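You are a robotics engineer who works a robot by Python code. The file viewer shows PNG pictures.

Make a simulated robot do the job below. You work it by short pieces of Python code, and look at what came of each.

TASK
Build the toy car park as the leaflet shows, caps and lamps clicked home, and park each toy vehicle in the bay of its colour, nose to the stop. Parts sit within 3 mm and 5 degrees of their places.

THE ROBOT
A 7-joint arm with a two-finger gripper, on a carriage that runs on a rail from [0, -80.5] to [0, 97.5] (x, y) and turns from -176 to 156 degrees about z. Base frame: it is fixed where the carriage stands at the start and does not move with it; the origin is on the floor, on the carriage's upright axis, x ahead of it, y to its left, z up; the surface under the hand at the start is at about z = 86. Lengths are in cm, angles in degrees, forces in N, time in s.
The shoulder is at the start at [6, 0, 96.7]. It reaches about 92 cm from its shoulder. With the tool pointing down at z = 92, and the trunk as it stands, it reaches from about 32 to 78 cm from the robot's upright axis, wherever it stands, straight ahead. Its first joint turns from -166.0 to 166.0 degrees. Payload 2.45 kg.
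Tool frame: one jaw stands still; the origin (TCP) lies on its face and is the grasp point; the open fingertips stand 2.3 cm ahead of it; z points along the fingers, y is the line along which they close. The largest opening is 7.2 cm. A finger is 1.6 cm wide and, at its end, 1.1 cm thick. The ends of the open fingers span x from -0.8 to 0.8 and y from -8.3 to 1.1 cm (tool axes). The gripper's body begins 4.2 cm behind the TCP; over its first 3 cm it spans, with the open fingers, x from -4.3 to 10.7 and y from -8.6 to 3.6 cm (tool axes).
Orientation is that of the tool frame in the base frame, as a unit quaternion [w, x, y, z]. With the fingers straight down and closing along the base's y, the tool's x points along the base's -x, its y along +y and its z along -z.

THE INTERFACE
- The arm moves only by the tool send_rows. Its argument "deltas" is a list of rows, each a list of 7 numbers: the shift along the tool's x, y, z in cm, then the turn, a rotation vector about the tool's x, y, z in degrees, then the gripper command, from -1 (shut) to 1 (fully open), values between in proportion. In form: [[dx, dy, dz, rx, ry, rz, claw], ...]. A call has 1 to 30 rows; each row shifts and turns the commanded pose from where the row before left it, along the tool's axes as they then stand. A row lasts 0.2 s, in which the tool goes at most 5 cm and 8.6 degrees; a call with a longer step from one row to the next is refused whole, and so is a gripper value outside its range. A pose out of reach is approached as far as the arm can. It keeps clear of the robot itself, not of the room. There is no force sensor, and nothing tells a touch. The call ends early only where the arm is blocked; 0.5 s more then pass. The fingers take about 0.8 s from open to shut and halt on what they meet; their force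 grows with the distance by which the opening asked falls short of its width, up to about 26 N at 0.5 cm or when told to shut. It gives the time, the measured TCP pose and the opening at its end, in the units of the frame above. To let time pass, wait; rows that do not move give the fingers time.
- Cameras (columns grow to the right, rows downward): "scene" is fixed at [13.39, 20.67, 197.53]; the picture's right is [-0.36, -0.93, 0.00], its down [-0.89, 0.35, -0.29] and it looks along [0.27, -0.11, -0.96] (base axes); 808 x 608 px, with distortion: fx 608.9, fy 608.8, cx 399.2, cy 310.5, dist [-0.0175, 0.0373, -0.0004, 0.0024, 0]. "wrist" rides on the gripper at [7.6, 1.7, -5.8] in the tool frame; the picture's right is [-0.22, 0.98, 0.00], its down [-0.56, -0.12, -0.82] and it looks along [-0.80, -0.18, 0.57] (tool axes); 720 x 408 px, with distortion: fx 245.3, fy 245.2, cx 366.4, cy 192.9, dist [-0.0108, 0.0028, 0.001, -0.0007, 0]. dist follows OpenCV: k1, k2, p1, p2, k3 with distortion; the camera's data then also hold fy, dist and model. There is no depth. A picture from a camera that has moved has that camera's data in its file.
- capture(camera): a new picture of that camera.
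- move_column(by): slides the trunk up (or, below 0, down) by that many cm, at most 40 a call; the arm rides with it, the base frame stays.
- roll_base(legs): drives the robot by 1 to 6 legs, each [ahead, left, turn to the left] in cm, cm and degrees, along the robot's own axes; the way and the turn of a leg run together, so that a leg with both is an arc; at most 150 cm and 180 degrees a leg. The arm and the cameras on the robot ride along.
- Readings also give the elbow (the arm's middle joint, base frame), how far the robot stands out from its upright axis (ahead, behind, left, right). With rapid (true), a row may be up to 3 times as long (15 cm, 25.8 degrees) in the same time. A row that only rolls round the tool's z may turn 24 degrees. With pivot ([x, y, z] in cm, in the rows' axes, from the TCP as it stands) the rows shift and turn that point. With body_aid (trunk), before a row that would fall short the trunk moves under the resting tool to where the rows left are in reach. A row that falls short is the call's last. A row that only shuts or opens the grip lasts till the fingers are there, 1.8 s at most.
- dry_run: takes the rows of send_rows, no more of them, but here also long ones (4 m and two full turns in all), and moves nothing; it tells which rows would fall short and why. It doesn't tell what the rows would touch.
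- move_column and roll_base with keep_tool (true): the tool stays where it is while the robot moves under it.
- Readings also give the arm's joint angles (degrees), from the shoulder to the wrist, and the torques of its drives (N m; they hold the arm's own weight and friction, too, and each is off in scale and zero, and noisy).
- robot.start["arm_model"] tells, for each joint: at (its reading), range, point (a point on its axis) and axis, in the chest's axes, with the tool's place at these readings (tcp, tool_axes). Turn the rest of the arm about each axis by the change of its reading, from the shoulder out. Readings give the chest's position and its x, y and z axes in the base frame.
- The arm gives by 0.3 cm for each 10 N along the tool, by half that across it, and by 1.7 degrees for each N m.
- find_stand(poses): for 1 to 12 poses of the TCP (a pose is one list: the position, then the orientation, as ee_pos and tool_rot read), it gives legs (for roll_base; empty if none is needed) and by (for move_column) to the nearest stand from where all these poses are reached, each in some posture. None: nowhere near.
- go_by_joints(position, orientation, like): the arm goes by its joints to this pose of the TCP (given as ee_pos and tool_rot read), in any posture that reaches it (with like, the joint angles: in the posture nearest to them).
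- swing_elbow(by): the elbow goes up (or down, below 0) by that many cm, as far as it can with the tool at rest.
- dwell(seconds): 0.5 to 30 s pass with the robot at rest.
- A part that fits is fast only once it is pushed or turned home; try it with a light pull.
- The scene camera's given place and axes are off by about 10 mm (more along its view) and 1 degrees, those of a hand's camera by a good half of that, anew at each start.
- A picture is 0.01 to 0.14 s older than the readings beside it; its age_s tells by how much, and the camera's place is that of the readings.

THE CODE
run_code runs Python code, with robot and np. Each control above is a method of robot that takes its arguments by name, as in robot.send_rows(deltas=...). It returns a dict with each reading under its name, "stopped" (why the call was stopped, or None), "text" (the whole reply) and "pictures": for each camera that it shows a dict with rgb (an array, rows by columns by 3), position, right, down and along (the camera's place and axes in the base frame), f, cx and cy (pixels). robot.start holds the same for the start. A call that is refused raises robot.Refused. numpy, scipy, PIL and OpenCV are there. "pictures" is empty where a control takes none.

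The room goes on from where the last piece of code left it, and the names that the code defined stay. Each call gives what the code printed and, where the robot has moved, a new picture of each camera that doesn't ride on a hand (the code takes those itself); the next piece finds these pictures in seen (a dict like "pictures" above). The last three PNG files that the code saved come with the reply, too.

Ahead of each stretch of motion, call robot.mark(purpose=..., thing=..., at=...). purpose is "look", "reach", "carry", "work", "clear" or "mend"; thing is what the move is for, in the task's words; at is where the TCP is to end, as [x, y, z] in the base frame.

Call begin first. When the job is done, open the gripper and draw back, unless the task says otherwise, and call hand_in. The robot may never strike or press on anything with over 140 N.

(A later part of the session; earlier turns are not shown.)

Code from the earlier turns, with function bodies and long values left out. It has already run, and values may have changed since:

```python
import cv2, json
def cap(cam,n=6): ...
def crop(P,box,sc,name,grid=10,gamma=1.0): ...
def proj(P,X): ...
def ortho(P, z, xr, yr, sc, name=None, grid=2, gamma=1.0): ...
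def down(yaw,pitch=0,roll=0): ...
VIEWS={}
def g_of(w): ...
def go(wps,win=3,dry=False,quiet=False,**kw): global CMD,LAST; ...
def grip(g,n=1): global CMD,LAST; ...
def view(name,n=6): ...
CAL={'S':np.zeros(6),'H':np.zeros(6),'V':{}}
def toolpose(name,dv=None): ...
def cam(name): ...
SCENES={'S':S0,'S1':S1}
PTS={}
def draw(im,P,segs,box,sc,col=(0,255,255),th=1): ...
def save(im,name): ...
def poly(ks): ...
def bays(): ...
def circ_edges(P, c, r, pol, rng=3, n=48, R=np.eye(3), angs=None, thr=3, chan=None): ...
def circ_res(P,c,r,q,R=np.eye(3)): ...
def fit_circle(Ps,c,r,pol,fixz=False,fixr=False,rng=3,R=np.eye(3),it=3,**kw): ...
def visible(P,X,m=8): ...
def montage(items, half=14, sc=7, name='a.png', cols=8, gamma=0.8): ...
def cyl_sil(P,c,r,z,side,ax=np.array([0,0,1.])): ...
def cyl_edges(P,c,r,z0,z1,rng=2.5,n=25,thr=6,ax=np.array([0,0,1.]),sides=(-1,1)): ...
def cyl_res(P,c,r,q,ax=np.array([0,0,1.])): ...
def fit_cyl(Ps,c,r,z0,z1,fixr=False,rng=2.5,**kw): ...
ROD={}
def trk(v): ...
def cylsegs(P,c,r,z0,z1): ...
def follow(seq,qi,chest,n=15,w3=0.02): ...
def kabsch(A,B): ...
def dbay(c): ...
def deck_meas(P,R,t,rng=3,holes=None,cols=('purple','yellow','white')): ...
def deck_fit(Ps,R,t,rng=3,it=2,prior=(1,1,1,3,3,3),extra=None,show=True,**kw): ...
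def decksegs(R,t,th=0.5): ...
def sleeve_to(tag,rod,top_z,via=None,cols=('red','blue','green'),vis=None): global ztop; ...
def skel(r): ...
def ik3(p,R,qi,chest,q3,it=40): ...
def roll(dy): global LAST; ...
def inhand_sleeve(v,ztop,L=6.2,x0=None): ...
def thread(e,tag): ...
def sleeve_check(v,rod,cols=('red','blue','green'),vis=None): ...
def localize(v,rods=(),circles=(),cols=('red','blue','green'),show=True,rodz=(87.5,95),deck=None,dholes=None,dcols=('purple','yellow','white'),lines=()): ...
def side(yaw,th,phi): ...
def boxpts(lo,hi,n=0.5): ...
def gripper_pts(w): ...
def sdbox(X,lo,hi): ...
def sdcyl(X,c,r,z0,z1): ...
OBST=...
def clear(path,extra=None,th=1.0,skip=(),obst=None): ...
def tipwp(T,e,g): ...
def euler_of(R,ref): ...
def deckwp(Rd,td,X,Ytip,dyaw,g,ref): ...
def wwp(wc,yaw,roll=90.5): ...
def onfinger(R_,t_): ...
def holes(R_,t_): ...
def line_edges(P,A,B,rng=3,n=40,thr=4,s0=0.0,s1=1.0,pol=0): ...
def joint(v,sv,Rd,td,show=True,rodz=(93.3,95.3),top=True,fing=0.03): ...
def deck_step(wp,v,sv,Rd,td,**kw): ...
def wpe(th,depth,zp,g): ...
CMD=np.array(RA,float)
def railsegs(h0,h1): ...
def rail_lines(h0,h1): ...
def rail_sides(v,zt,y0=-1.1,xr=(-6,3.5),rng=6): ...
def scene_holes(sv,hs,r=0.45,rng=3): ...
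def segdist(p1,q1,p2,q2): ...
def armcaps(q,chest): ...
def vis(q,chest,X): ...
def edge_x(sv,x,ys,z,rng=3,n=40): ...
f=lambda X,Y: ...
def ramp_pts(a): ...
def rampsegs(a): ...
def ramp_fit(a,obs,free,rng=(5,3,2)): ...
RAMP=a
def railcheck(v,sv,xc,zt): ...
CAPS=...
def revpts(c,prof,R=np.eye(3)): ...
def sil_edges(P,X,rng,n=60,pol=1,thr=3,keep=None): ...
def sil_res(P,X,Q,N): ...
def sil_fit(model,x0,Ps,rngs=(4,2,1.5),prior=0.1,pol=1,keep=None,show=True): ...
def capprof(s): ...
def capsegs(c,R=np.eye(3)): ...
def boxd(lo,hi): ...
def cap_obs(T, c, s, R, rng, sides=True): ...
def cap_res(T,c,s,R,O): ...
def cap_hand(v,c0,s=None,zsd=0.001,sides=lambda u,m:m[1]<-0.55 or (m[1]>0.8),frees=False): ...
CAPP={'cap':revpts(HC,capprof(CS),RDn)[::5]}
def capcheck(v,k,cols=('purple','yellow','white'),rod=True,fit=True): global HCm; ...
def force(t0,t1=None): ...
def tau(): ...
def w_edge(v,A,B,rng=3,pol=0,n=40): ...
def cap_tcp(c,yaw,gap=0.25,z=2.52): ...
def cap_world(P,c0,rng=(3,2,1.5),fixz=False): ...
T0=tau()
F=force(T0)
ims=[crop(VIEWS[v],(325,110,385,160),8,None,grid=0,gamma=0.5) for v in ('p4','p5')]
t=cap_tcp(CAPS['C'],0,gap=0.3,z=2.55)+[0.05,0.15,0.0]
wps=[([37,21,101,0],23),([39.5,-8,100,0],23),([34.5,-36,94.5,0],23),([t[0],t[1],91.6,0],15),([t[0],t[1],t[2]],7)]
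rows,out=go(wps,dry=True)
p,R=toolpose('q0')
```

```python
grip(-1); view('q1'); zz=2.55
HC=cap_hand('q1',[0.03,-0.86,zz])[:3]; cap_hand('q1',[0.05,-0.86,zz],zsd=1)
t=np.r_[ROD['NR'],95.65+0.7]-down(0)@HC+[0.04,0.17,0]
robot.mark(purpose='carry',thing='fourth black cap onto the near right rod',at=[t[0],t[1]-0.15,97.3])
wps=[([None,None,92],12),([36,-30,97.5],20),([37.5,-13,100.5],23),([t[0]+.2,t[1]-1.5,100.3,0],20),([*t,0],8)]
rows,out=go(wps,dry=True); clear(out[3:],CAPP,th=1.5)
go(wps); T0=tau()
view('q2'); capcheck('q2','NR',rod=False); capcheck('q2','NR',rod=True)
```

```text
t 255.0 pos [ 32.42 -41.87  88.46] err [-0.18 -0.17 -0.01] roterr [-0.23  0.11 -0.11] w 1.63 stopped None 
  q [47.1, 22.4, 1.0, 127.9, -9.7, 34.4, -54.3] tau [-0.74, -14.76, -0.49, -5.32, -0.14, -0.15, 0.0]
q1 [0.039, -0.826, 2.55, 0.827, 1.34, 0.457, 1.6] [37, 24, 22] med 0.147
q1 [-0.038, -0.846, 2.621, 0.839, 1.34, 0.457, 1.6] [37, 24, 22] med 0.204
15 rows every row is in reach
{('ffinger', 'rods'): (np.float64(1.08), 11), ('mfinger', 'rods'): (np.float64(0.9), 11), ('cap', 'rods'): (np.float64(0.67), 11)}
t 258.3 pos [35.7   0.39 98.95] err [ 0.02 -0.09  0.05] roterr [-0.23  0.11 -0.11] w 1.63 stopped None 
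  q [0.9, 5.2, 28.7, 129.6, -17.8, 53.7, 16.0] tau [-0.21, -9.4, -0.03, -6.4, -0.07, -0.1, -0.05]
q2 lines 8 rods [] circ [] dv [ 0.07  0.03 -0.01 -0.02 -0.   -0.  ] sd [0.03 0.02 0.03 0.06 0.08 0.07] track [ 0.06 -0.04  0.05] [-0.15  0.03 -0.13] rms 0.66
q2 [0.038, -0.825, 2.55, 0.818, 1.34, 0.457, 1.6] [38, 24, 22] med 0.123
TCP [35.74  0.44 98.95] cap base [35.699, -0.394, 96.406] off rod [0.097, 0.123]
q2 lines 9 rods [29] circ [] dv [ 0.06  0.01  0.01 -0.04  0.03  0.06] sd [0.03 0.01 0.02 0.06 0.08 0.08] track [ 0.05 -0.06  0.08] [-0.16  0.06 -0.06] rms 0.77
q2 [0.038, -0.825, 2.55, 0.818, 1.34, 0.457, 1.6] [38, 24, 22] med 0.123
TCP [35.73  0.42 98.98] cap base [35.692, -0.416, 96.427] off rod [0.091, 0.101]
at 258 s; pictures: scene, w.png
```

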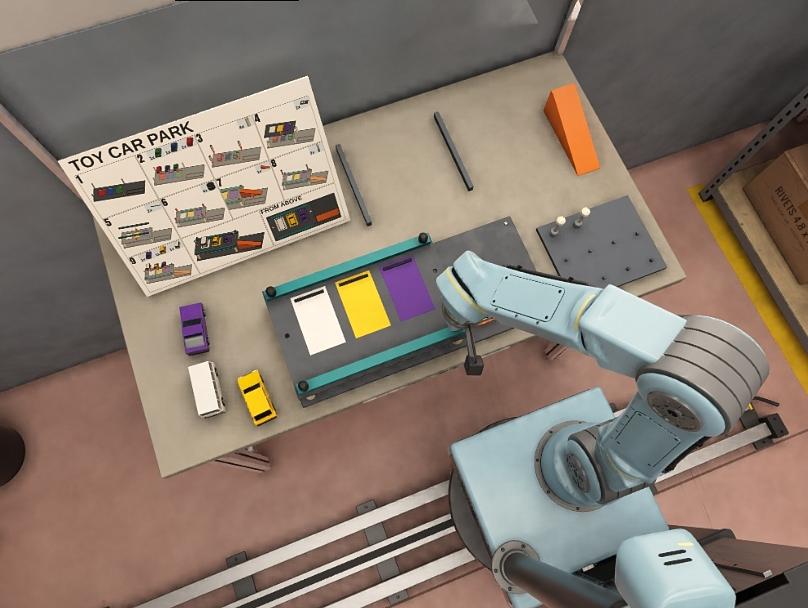

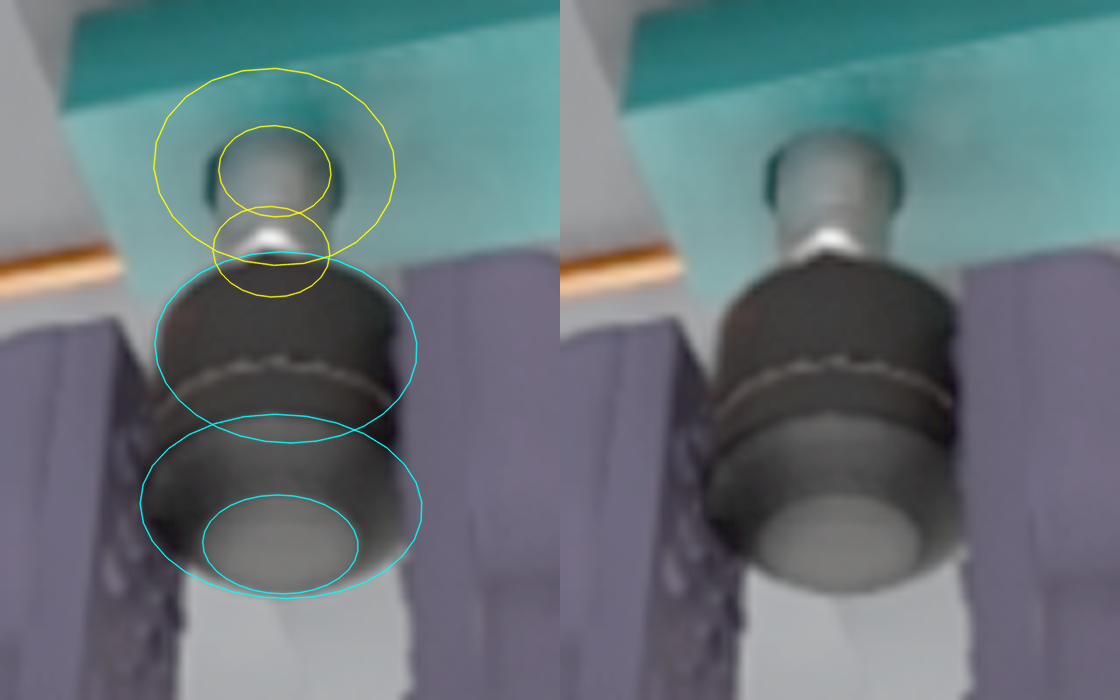

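```python
go([([CMD[0]-0.01,CMD[1]-0.09,98.5],2),([None,None,97.75],2.5)],win=2); F=force(T0)
view('q3'); capcheck('q3','NR',rod=False)
if F[2]<5:
    robot.mark(purpose='work',thing='press the fourth black cap home',at=[35.7,0.33,97.25])
    go([([None,None,96.55],2.5)],win=2); force(T0)
    view('q4'); capcheck('q4','NR',rod=False)
```

```text
t 259.5 pos [35.57  0.37 97.82] err [-0.1  -0.02  0.07] roterr [-0.23  0.11 -0.11] w 1.63 stopped None 
  q [0.7, 6.3, 28.5, 130.8, -17.9, 51.1, 17.4] tau [-1.06, -8.81, -0.36, -6.46, -0.26, -0.07, 0.05]
force on hand [-0.3  0.6  0.6] Fz only 0.7 dtau [-0.85  0.59 -0.33 -0.06 -0.19  0.03  0.1 ]
q3 lines 8 rods [] circ [] dv [ 0.07 -0.    0.04  0.08 -0.04 -0.01] sd [0.03 0.02 0.03 0.07 0.08 0.07] track [ 0.02 -0.09  0.11] [-0.09  0.03 -0.14] rms 0.7
q3 [0.032, -0.823, 2.55, 0.81, 1.339, 0.457, 1.6] [38, 24, 22] med 0.192
TCP [35.69  0.3  97.86] cap base [35.651, -0.531, 95.307] off rod [0.049, -0.014]
t 260.4 pos [35.6   0.39 97.31] err [-0.07  0.    0.76] roterr [-0.23 -0.11 -0.11] w 1.63 stopped None 
  q [0.2, 7.1, 28.4, 131.2, -18.3, 49.8, 18.8] tau [1.13, -3.62, -1.79, -1.78, -0.49, -0.57, -0.06]
force on hand [-3.6  2.3 21.2] Fz only 19.3 dtau [ 1.34  5.78 -1.76  4.62 -0.42 -0.47 -0.01]
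q4 lines 8 rods [] circ [] dv [ 0.09  0.04  0.03  0.03 -0.01  0.01] sd [0.03 0.02 0.03 0.07 0.08 0.07] track [ 0.01 -0.05  0.75] [-0.19 -0.12 -0.17] rms 0.73
q4 [0.013, -0.832, 2.55, 0.824, 1.34, 0.457, 1.6] [36, 24, 22] med 0.129
TCP [35.68  0.34 97.3 ] cap base [35.674, -0.498, 94.751] off rod [0.073, 0.019]
at 260 s; pictures: scene, w.png
```

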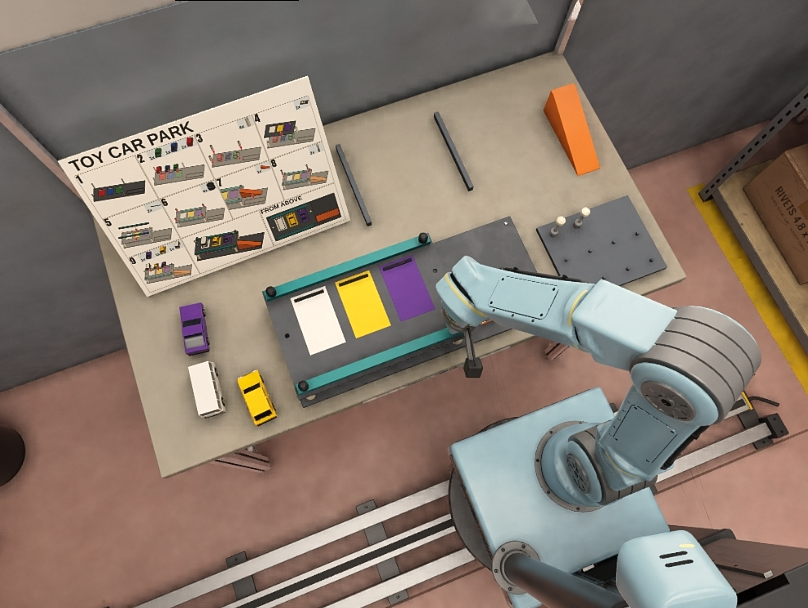

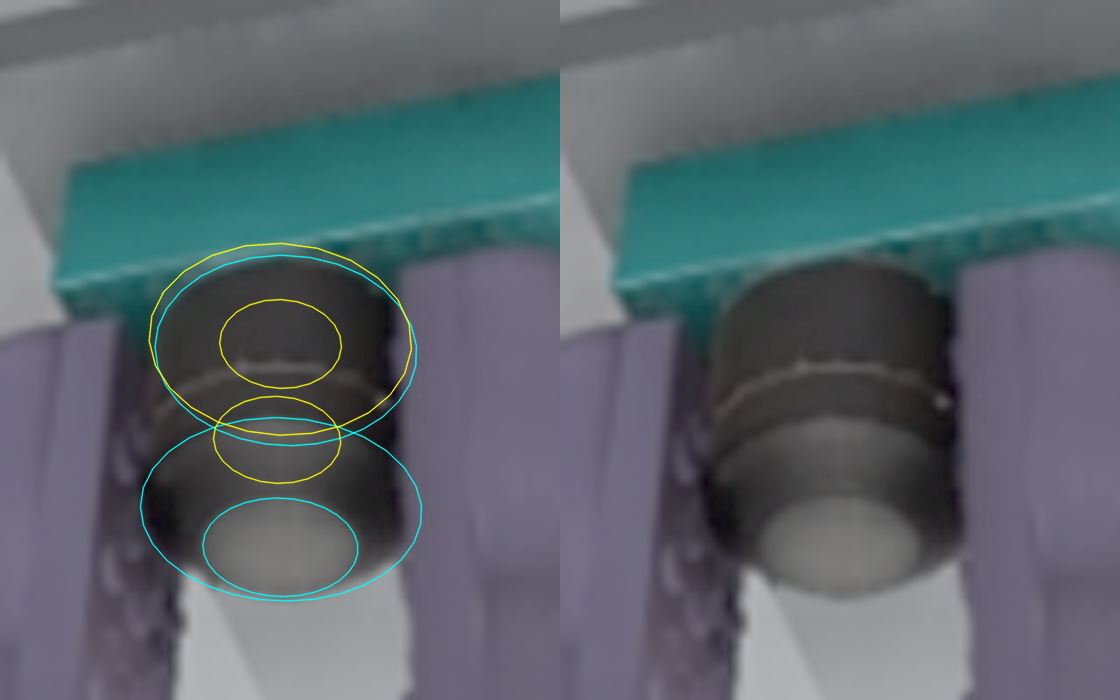

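```python
robot.mark(purpose='work',thing='check the fourth black cap with a light pull',at=[35.68,0.33,97.35])
go([([None,None,97.1],3),([None,None,97.36],1)],win=2)
force(T0); view('q5'); capcheck('q5','NR',rod=False)
ims=[crop(VIEWS[v],(325,110,385,160),8,None,grid=0,gamma=0.5) for v in ('q4','q5')]
save(np.hstack(ims),'c.png')
save(ortho(cam('sC5'),87.12,(33,46),(-22,2),45,None,grid=1),'o.png')
```

```text
t 261.3 pos [35.6   0.38 97.31] err [-0.07 -0.01 -0.05] roterr [ 0.    0.   -0.11] w 1.63 stopped None 
  q [0.4, 6.8, 28.4, 131.3, -17.9, 49.8, 18.2] tau [0.28, -10.53, -0.86, -6.6, -0.33, 0.34, -0.04]
force on hand [ 1.6  3.4 -4.8] Fz only -1.8 dtau [ 0.49 -1.13 -0.83 -0.2  -0.26  0.44  0.01]
q5 lines 8 rods [] circ [] dv [ 0.07 -0.    0.05  0.05 -0.02  0.  ] sd [0.03 0.02 0.03 0.07 0.08 0.07] track [ 0.02 -0.06 -0.07] [ 0.01 -0.05 -0.11] rms 0.7
q5 [0.002, -0.831, 2.55, 0.827, 1.34, 0.457, 1.6] [35, 24, 22] med 0.151
TCP [35.69  0.33 97.29] cap base [35.694, -0.502, 94.738] off rod [0.092, 0.015]
at 261 s; pictures: scene, w.png, c.png, o.png
```

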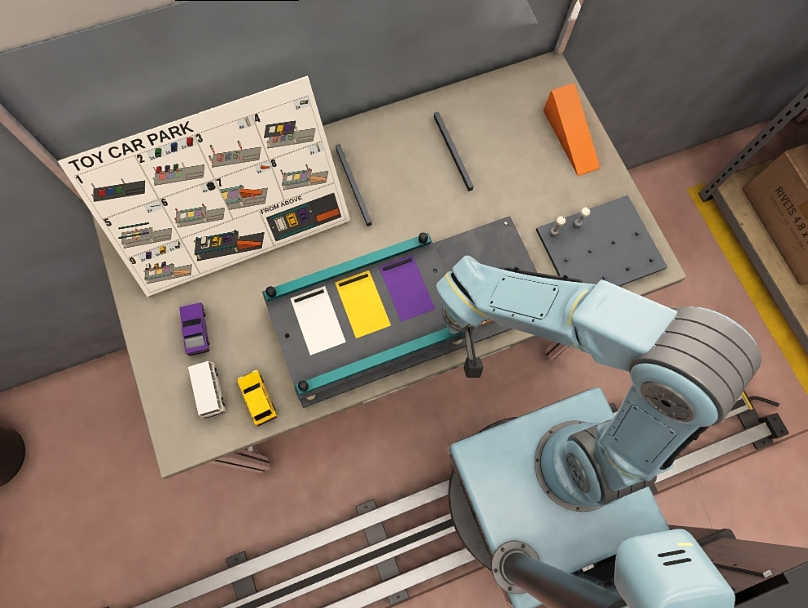

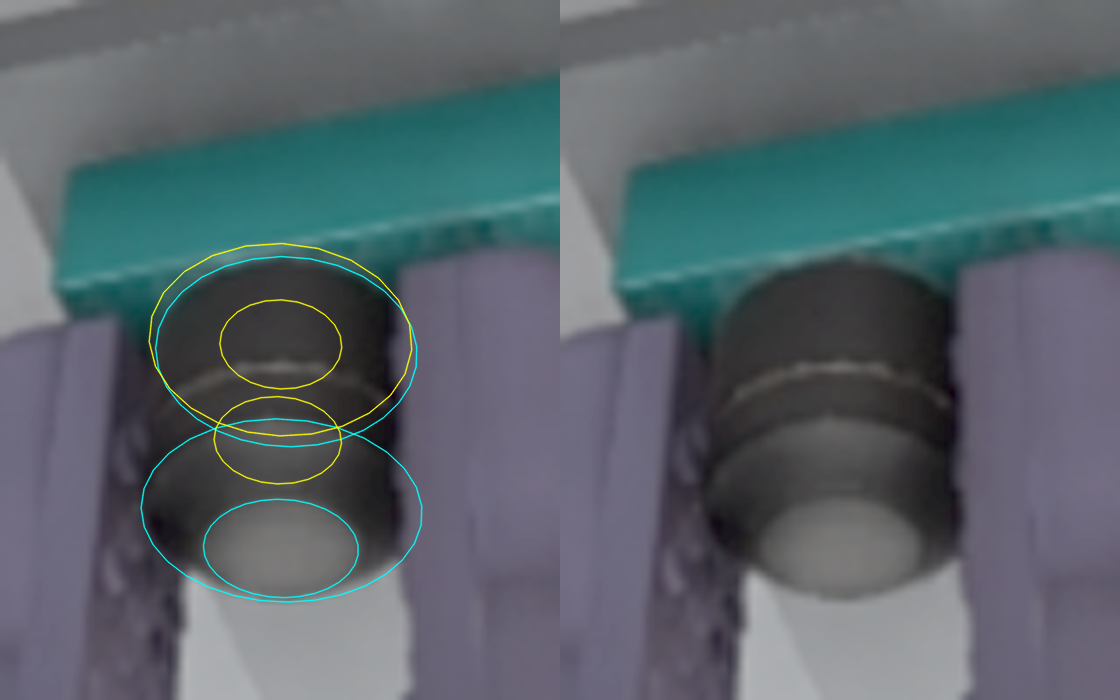

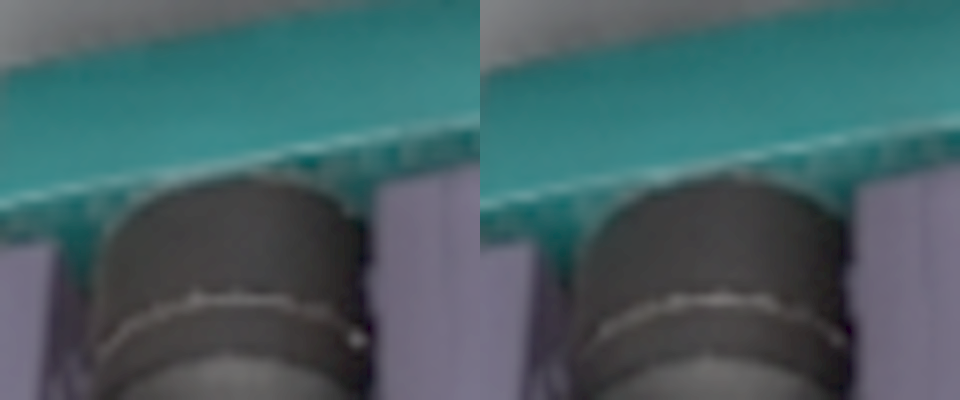

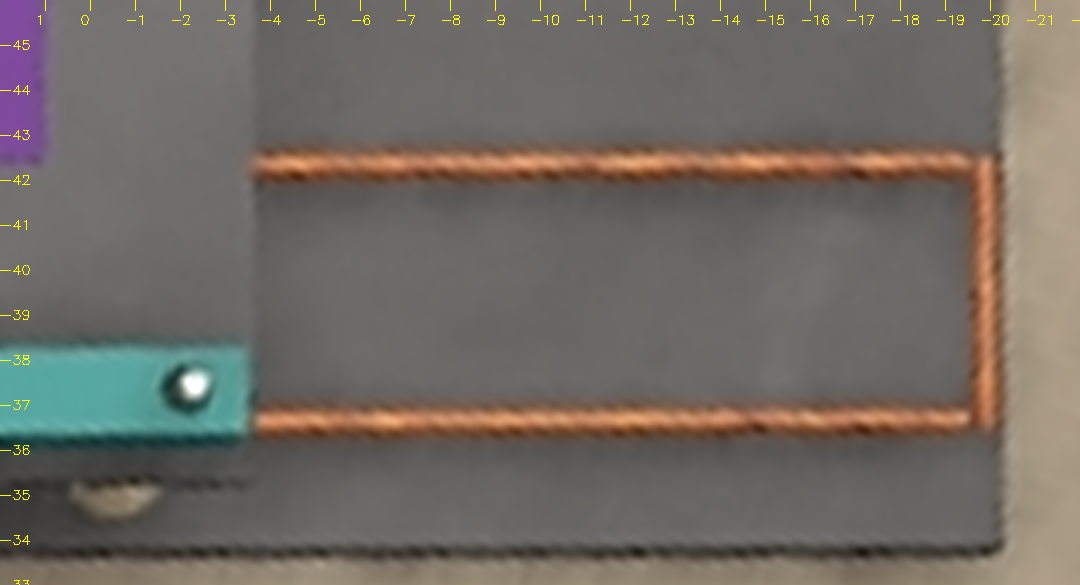

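```python
go([([None,None,97.42],0.5)],win=2)
force(T0); view('q6'); capcheck('q6','NR',rod=False)
ims=[crop(VIEWS[v],(325,110,385,160),8,None,grid=0,gamma=0.5) for v in ('q4','q5','q6')]
save(np.hstack(ims),'c.png')
```

```text
t 261.8 pos [35.6   0.37 97.31] err [-0.07 -0.02 -0.11] roterr [ 0.    0.   -0.11] w 1.63 stopped None 
  q [0.4, 6.8, 28.4, 131.3, -17.8, 49.8, 18.2] tau [0.61, -11.44, -0.74, -7.2, -0.37, 0.42, -0.02]
force on hand [ 2.   3.9 -8.1] Fz only -4.5 dtau [ 0.82 -2.04 -0.71 -0.8  -0.3   0.52  0.03]
q6 lines 8 rods [] circ [] dv [ 0.08 -0.    0.06  0.05 -0.01  0.01] sd [0.03 0.02 0.03 0.07 0.08 0.07] track [ 0.03 -0.06 -0.13] [ 0.03 -0.03 -0.1 ] rms 0.73
q6 [-0.0, -0.831, 2.55, 0.829, 1.34, 0.457, 1.6] [36, 24, 22] med 0.143
TCP [35.7   0.33 97.29] cap base [35.699, -0.502, 94.743] off rod [0.097, 0.015]
at 262 s; pictures: scene, w.png, c.png
```

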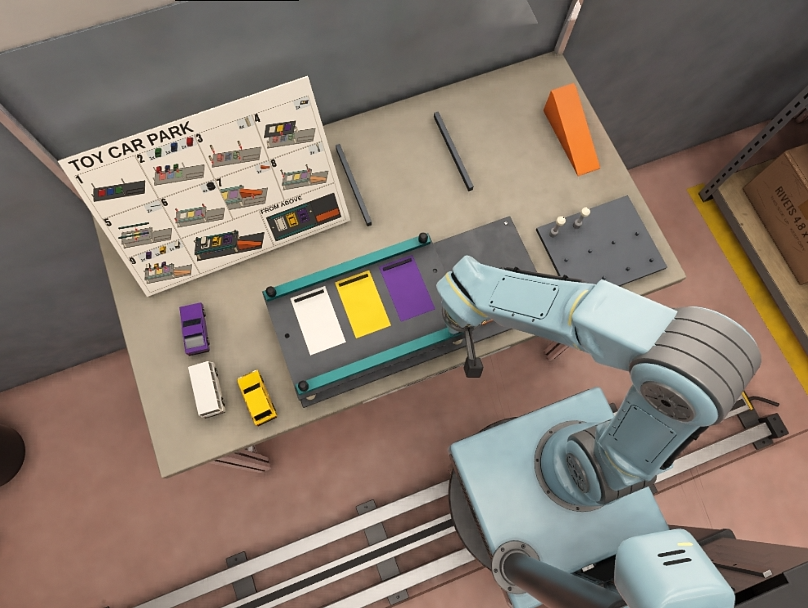

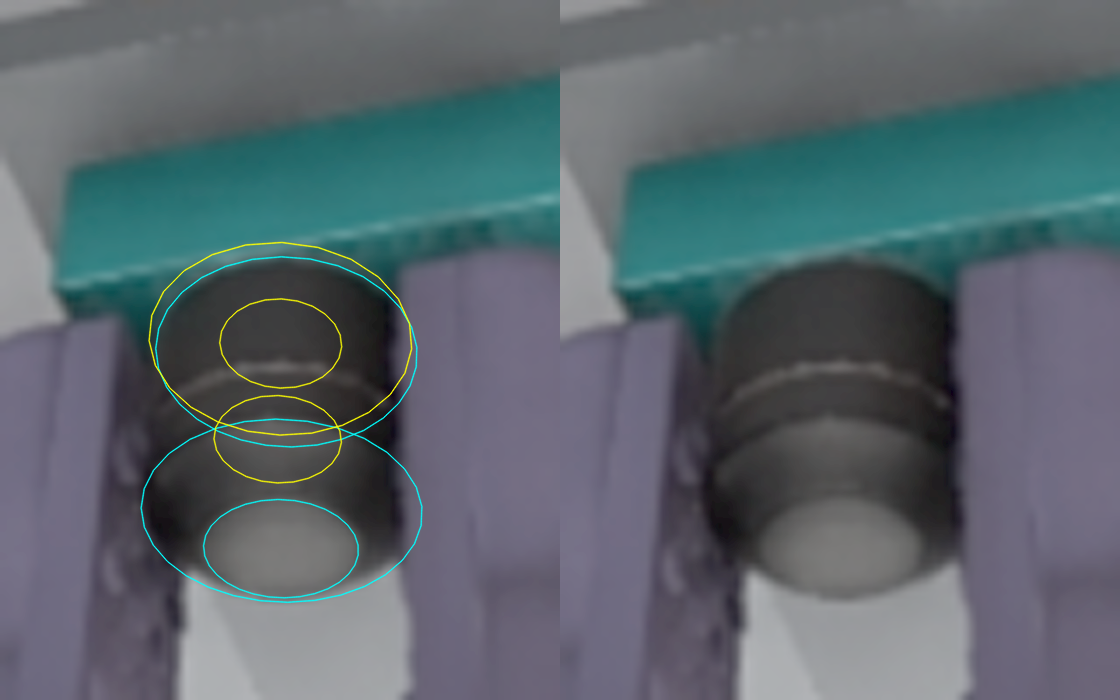

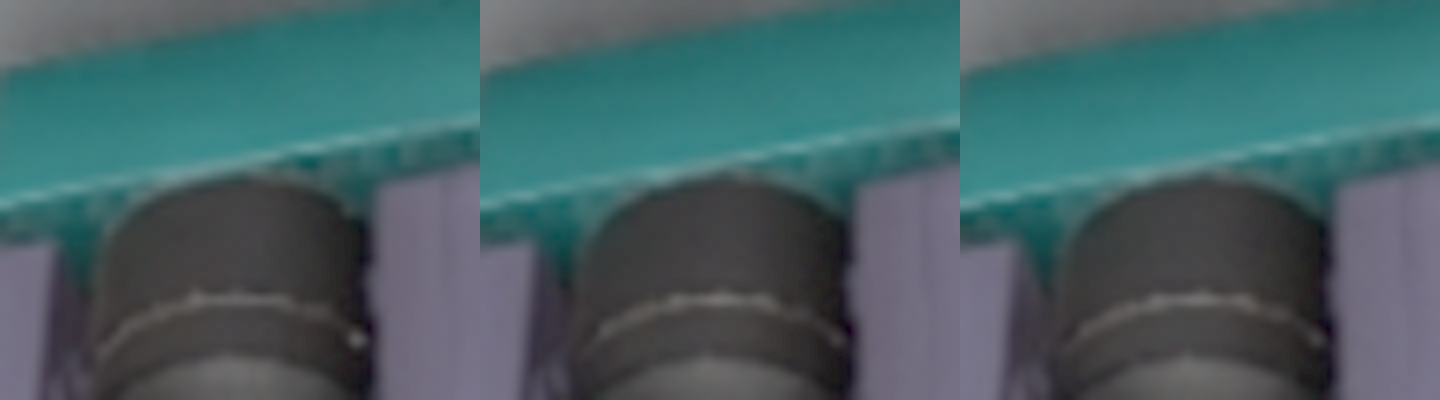

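```python
print([k for k in PTS])
best=[]
for v in VIEWS:
    try: Pv=cam(v)
    except Exception: continue
    n=[]
    for c in ([36.7,-2.3,87.1],[42.4,-2.3,87.1],[36.7,-19.9,87.1],[42.4,-19.9,87.1]):
        c=np.array(c); u=proj(Pv,c); d=np.linalg.norm(Pv['position']-c); cz=(c-Pv['position'])@Pv['along']
        n.append(int(10<u[0]<710 and 10<u[1]<290 and cz/d>0.5))
    if sum(n): best.append((v,n,Pv['position'].round(0).tolist(),v in CAL['V']))
print(best)
print(list(SCENES))
```

```text
['dh_NL', 'dh_NM', 'dh_NR', 'dh_FL', 'dh_FM', 'dh_FR', 'dc_NL', 'dc_NR', 'dc_FL', 'dc_FR', 'rodtop_FR', 'green_FL', 'green_FR', 'green_NR', 'blue_FR', 'red_FR', 'sl1', 'sl2', 'pin1', 'pin2', 'pin3', 'pin5', 'lamp2', 'ramp_NL', 'ramp_NR', 'ramp_FL', 'ramp_FR', 'hold_FL', 'hold_FR', 'hold_NL', 'rail1_F', 'leaf_BR', 'leaf_TR', 'bar_N', 'bar_F', 'capH', 'capN', 'capM', 'red_FL', 'red_NL', 'red_NR', 'blue_FL', 'blue_NL', 'blue_NR', 'green_NL', 'stud', 'rodtop_NR', 'base_NR', 'base_FL', 'rodtop_FL', 'rodtop_NL', 'sl3', 'sl4']
[('w0', [0, 1, 1, 1], [22.0, -26.0, 123.0], True), ('w1', [1, 1, 1, 1], [22.0, -11.0, 123.0], True), ('w2', [1, 1, 1, 1], [27.0, 19.0, 114.0], True), ('b5', [0, 1, 0, 0], [38.0, 17.0, 100.0], True), ('r0', [1, 1, 0, 0], [63.0, 34.0, 105.0], True), ('r1', [1, 0, 0, 0], [63.0, 34.0, 95.0], False), ('r2', [1, 0, 0, 0], [63.0, 34.0, 95.0], False), ('g3', [0, 1, 0, 0], [40.0, 9.0, 97.0], True), ('g5', [0, 1, 0, 0], [39.0, 9.0, 100.0], True), ('s0', [0, 1, 1, 1], [35.0, 1.0, 104.0], True), ('s1', [0, 1, 0, 1], [35.0, 1.0, 98.0], False), ('s2', [0, 1, 0, 1], [35.0, 1.0, 98.0], True), ('s3', [1, 1, 1, 1], [28.0, 2.0, 107.0], True), ('s4', [1, 1, 1, 1], [28.0, 2.0, 105.0], False), ('s5', [1, 1, 1, 1], [28.0, 2.0, 98.0], False), ('n0', [0, 1, 0, 0], [40.0, 1.0, 95.0], True),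 ('t0', [0, 1, 1, 1], [30.0, -20.0, 101.0], True), ('t2', [0, 0, 1, 1], [30.0, -20.0, 97.0], False), ('t3', [1, 1, 0, 1], [28.0, 31.0, 107.0], True), ('t4', [1, 1, 0, 0], [28.0, 31.0, 106.0], False), ('t5', [0, 1, 0, 0], [28.0, 31.0, 98.0], False), ('d0', [1, 1, 0, 1], [36.0, -29.0, 105.0], True), ('d1', [0, 0, 0, 1], [41.0, -29.0, 91.0], True), ('d8', [1, 1, 0, 0], [52.0, -7.0, 96.0], True), ('d9', [1, 1, 0, 0], [52.0, -7.0, 95.0], True), ('d10', [1, 1, 0, 0], [52.0, -7.0, 94.0], True), ('d11', [1, 1, 0, 0], [52.0, -7.0, 92.0], False), ('d12', [1, 1, 0, 0], [52.0, -7.0, 92.0], False), ('p2', [1, 1, 0, 0], [28.0, 31.0, 105.0], True), ('p3', [1, 1, 0, 0], [28.0, 31.0, 103.0], True), ('p4', [1, 1, 0, 0], [28.0, 31.0, 103.0], True), ('p5', [1, 1, 0, 0], [28.0, 31.0, 103.0], True), ('p6', [1, 1, 0, 0], [28.0, 31.0, 106.0], False), ('q2', [1, 1, 1, 1], [28.0, 2.0, 104.0], True), ('q3', [1, 1, 1, 1], [28.0, 2.0, 103.0], True), ('q4', [1, 1, 1, 1], [28.0, 2.0, 103.0], True), ('q5', [1, 1, 1, 1], [28.0, 2.0, 103.0], True), ('q6', [1, 1, 1, 1], [28.0, 2.0, 103.0], True)]
['S', 'S1', 'S2', 'S3', 'S4', 'S5', 'S6', 'S7', 'S8', 'S9', 'S10', 'S11', 'S12', 'S13', 'S14', 'S15', 'S16', 'sA0', 'sA1', 'sA2', 'sA3', 'sA4', 'sB0', 'sB1', 'sB2', 'sB3', 'sB4', 'sB5', 'sC0', 'sC1', 'sC2', 'sC3', 'sC4', 'sC5']
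at 262 s; pictures: none, as the robot has not moved
```

```python
ims=[]
for v in ('w1','s3','t0','d0'):
    im=ortho(cam(v),87.12,(35.5,43.5),(-21,-1),60,None,grid=1); cv2.putText(im,v,(600,240),0,1,(255,255,0),2); ims.append(im)
save(np.vstack(ims[:2]),'o.png'); save(np.vstack(ims[2:]),'c.png')
save(cv2.resize(VIEWS['d8']['rgb'],None,fx=2,fy=2,interpolation=cv2.INTER_CUBIC),'w.png')
```

```text
at 262 s; pictures: o.png, c.png, w.png
```

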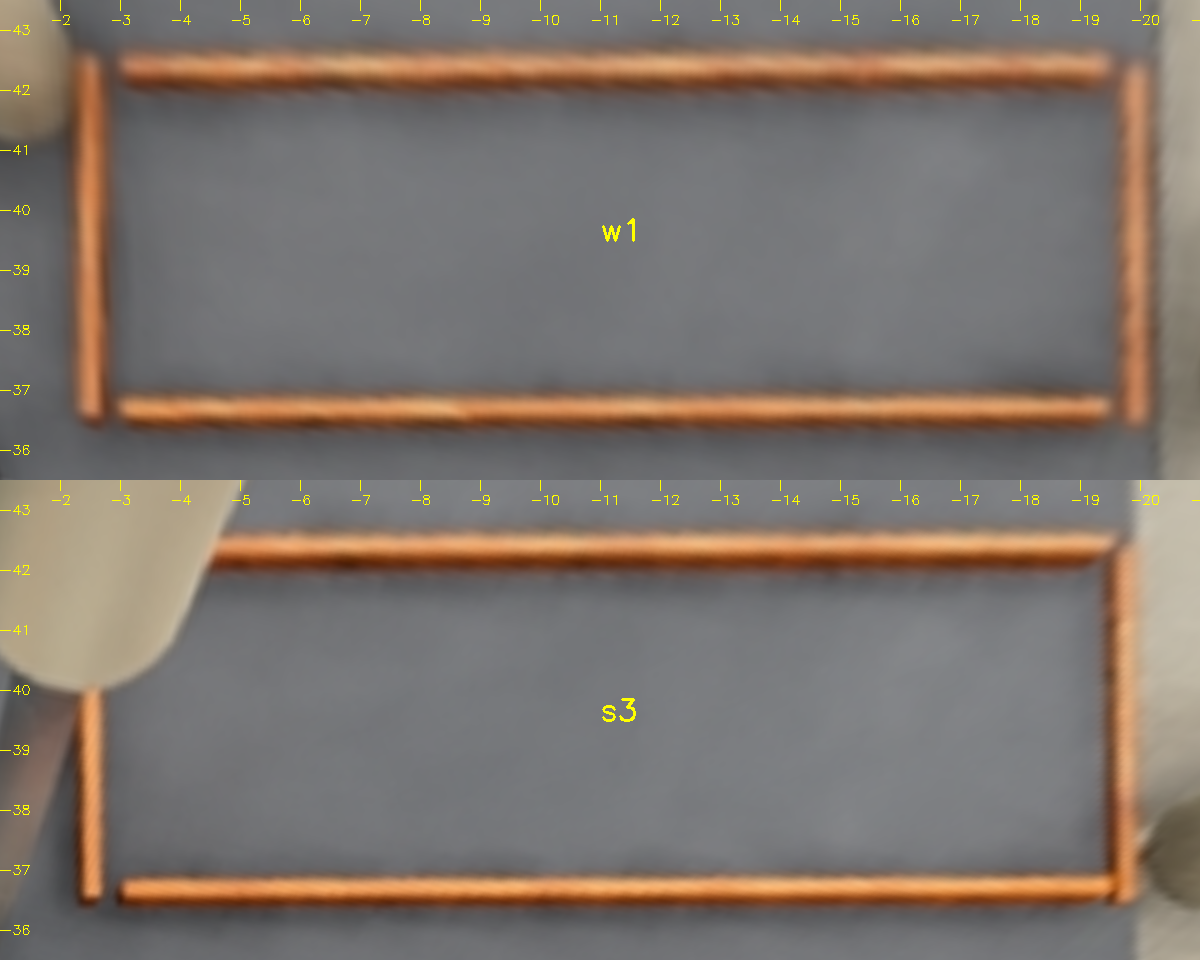

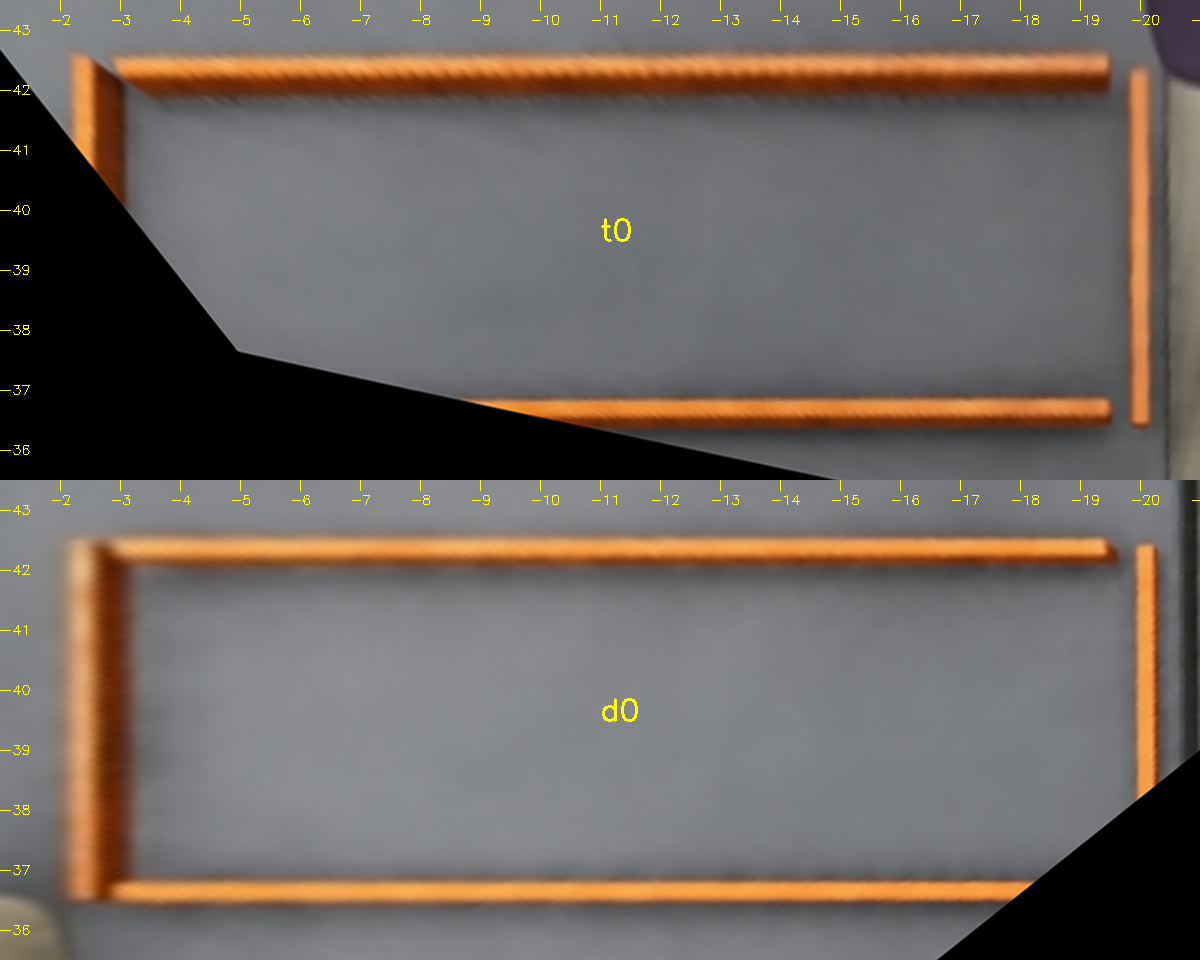

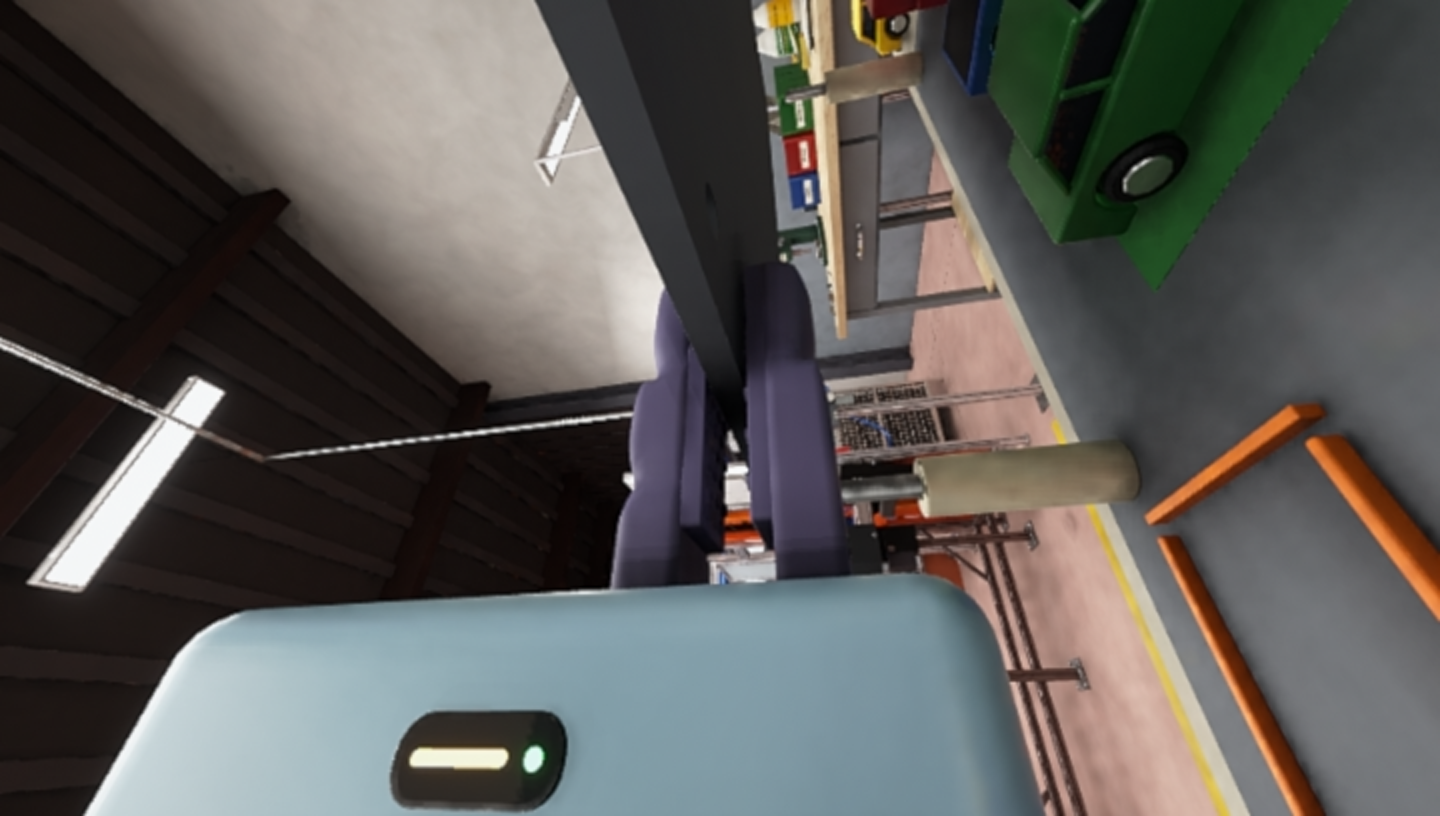

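```python
OBST['capH']=lambda X:np.min([boxd((*(ROD[k]-0.85),94.7),(*(ROD[k]+0.85),96.45))(X) for k in ROD],0)
robot.mark(purpose='clear',thing='fourth black cap',at=[35.67,0.56,100.2])
go([([None,None,97.28,None,None,None,g_of(3.0)],5,40,0.2),([None,0.58],5,40,0.5),([None,None,100.2],10)],win=2)
view('q7')
robot.mark(purpose='reach',thing='orange ramp',at=[69.8,-37.3,89.6])
wps=[([41,-5.5,101.5,0],23),([66,-33.5,99,0,0,0,g_of(6.6)],23),([69.8,-37.1,94.5,0],14)]
rows,out=go(wps,dry=True); clear(out,th=1.5)
go(wps)
SCENES['sR0']=cap('scene',8); view('e0')
P0=cam('e0'); print(toolpose('e0')[0])
im=crop(VIEWS['e0'],(0,0,720,408),2,None,grid=0); draw(im,P0,rampsegs(RAMP),(0,0),2); save(im,'w.png')
save(ortho(cam('sR0'),94.72,(32,58),(-3,31),30,None,grid=2),'o.png')
```

```text
t 263.7 pos [ 35.69   0.46 100.24] err [ 0.02 -0.12  0.04] roterr [ 0.11  0.   -0.11] w 3.02 stopped None 
  q [1.0, 3.6, 28.5, 128.3, -17.3, 56.7, 13.7] tau [-0.37, -8.02, -0.3, -6.9, -0.25, 0.0, 0.0]
15 rows every row is in reach
{('ffinger', 'ramp'): (np.float64(1.06), 14), ('mfinger', 'ramp'): (np.float64(1.06), 14)}
t 267.3 pos [ 69.65 -37.2   94.43] err [-0.15 -0.1  -0.07] roterr [0. 0. 0.] w 6.54 stopped None 
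  q [24.6, 55.4, 12.2, 49.5, -37.1, 90.6, -42.0] tau [-0.76, -27.29, 0.78, -8.11, -0.18, -0.25, 0.04]
[ 69.7  -37.23  94.39]
at 267 s; pictures: scene, w.png, o.png
```

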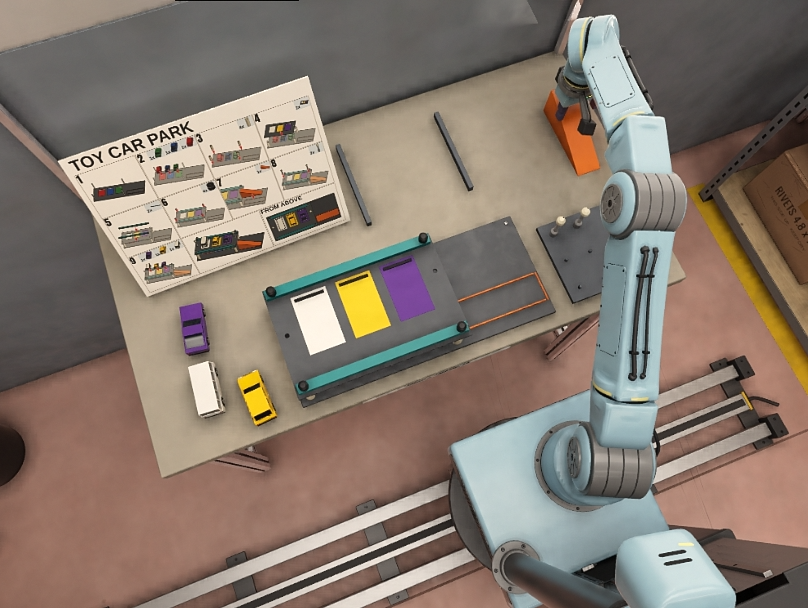

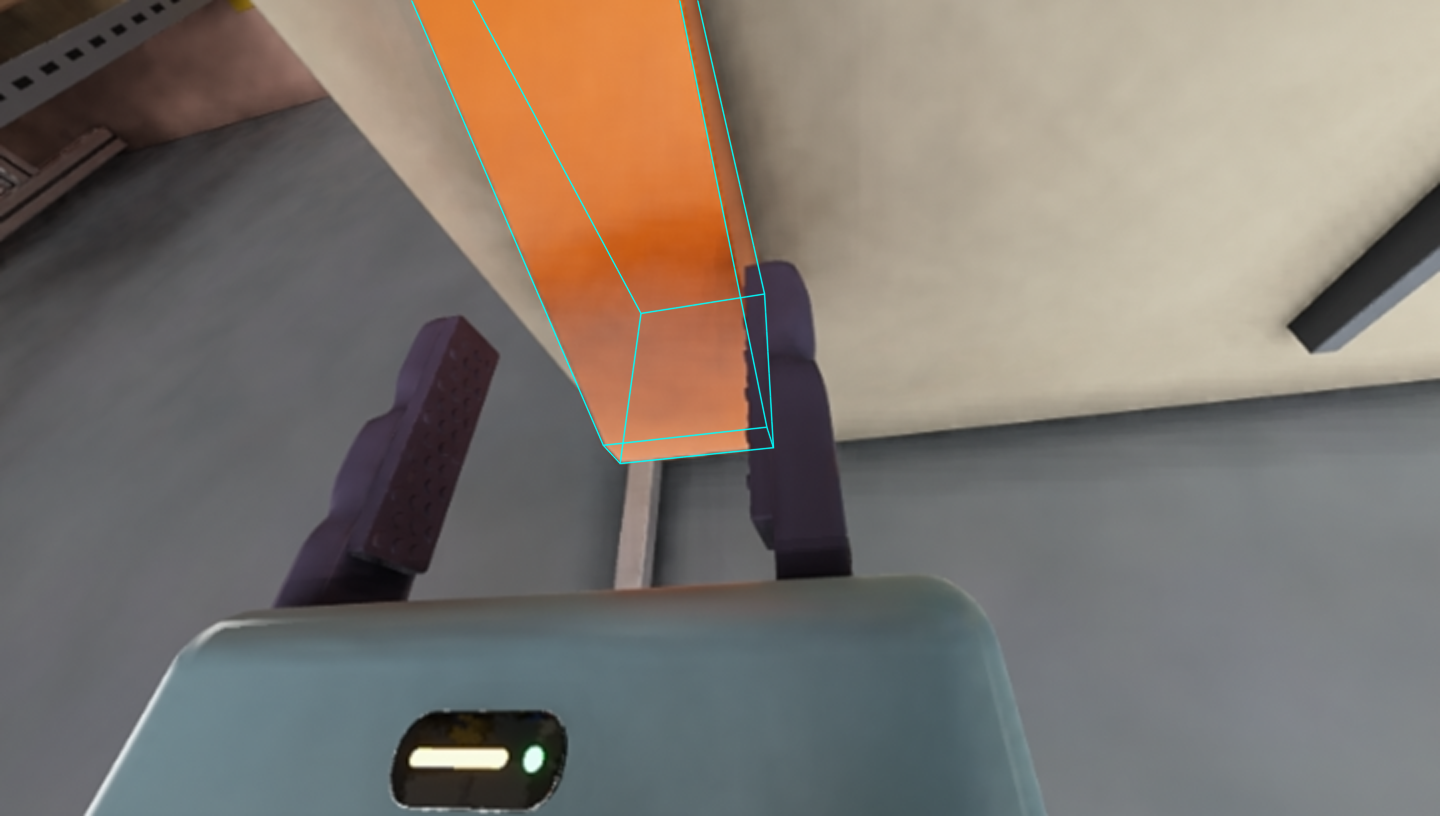

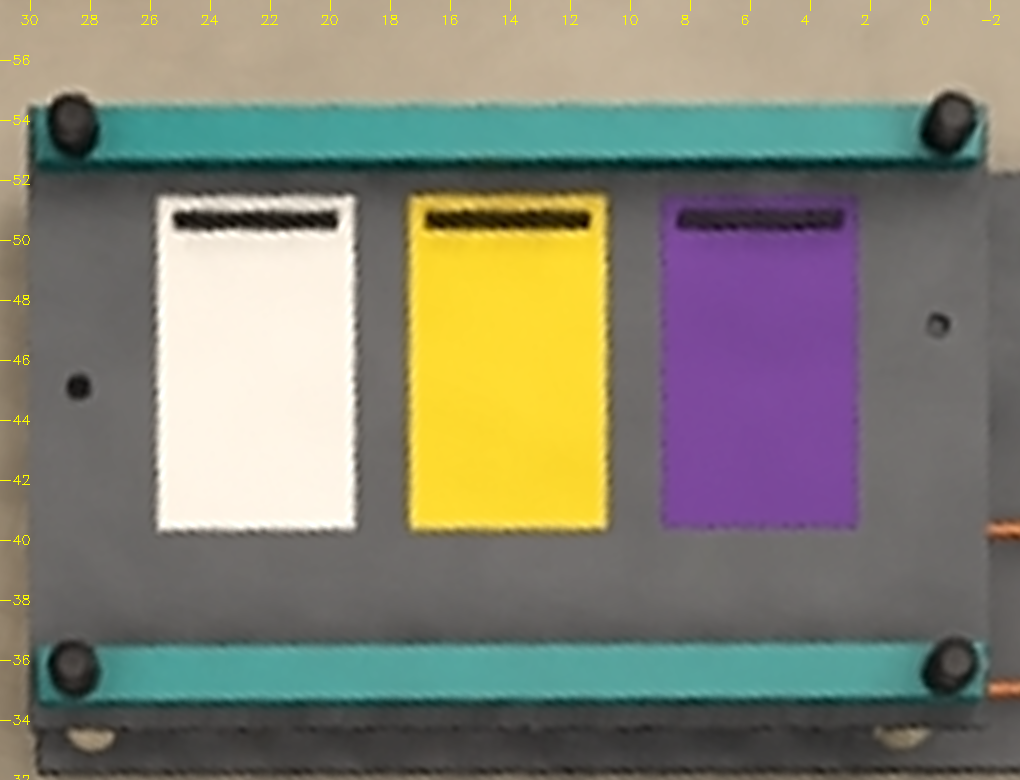

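```python
a=ramp_fit(RAMP,[(P0,[('fbL','bbL'),('ftL','kL'),('ftR','kR'),('kR','btR'),('btL','btR')],1.5)],[0,1,2]); print(a)
go([([69.82,-37.2,89.75],7)],win=2)
view('e1'); grip(-1); view('e2'); SCENES['sR1']=cap('scene',10)
for v in ('e1','e2'):
    b=np.array(RAMP); b[1]+=0.25 if v=='e2' else 0
    a=ramp_fit(b,[(cam(v),[('fbL','bbL'),('ftL','kL'),('ftR','kR')],2)],[0,1,2]); p,R=toolpose(v); print(a,p,'in hand',R.T@(np.r_[a[:2],85.92]-p))
b=ramp_fit(b,[(cam('sR1'),[('fbL','bbL'),('btL','bbL'),('ftL','ftR')],1)],[0,1,2]); print(b,'in hand',R.T@(np.r_[b[:2],85.92]-p))
im=crop(VIEWS['e2'],(0,0,720,408),2,None,grid=0); draw(im,cam('e2'),rampsegs(a),(0,0),2); save(im,'w.png')
```

```text
[('fbL', 'bbL', 29, 0.69), ('ftL', 'kL', 26, 0.08), ('ftR', 'kR', 30, -0.27), ('kR', 'btR', 30, -0.01), ('btL', 'btR', 27, 0.22)]
[ 67.31 -40.16   0.19  17.03   5.14   6.77   1.32   0.09]
t 268.6 pos [ 69.71 -37.27  89.67] err [-0.11 -0.07 -0.08] roterr [0.11 0.   0.  ] w 6.54 stopped None 
  q [25.0, 57.5, 12.5, 53.7, -35.0, 82.8, -38.2] tau [-0.36, -27.63, 1.07, -7.86, -0.17, -0.26, 0.04]
t 269.7 pos [ 69.71 -37.28  89.7 ] err [-0.11 -0.08 -0.05] roterr [0. 0. 0.] w 5.1 stopped None 
  q [25.0, 57.4, 12.5, 53.8, -35.0, 82.7, -38.2] tau [-0.38, -27.15, 1.21, -7.73, -0.13, -0.25, 0.05]
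[('fbL', 'bbL', 28, -0.21), ('ftL', 'kL', 29, 0.09), ('ftR', 'kR', 30, -0.02)]
[ 67.52 -40.21   0.15  17.03   5.14   6.77   1.32   0.09] [ 69.71 -37.28  89.63] in hand [ 2.19 -2.94  3.7 ]
[('fbL', 'bbL', 27, -0.04), ('ftL', 'kL', 26, -0.04), ('ftR', 'kR', 29, -0.0)]
[ 67.46 -39.93   0.37  17.03   5.14   6.77   1.32   0.09] [ 69.71 -37.29  89.66] in hand [ 2.25 -2.64  3.74]
[('fbL', 'bbL', 28, -0.07), ('btL', 'bbL', 30, -0.06), ('ftL', 'ftR', 30, -0.08)]
[ 67.29 -39.82   0.14  17.03   5.14   6.77   1.32   0.09] in hand [ 2.42 -2.53  3.74]
at 270 s; pictures: scene, w.png
```

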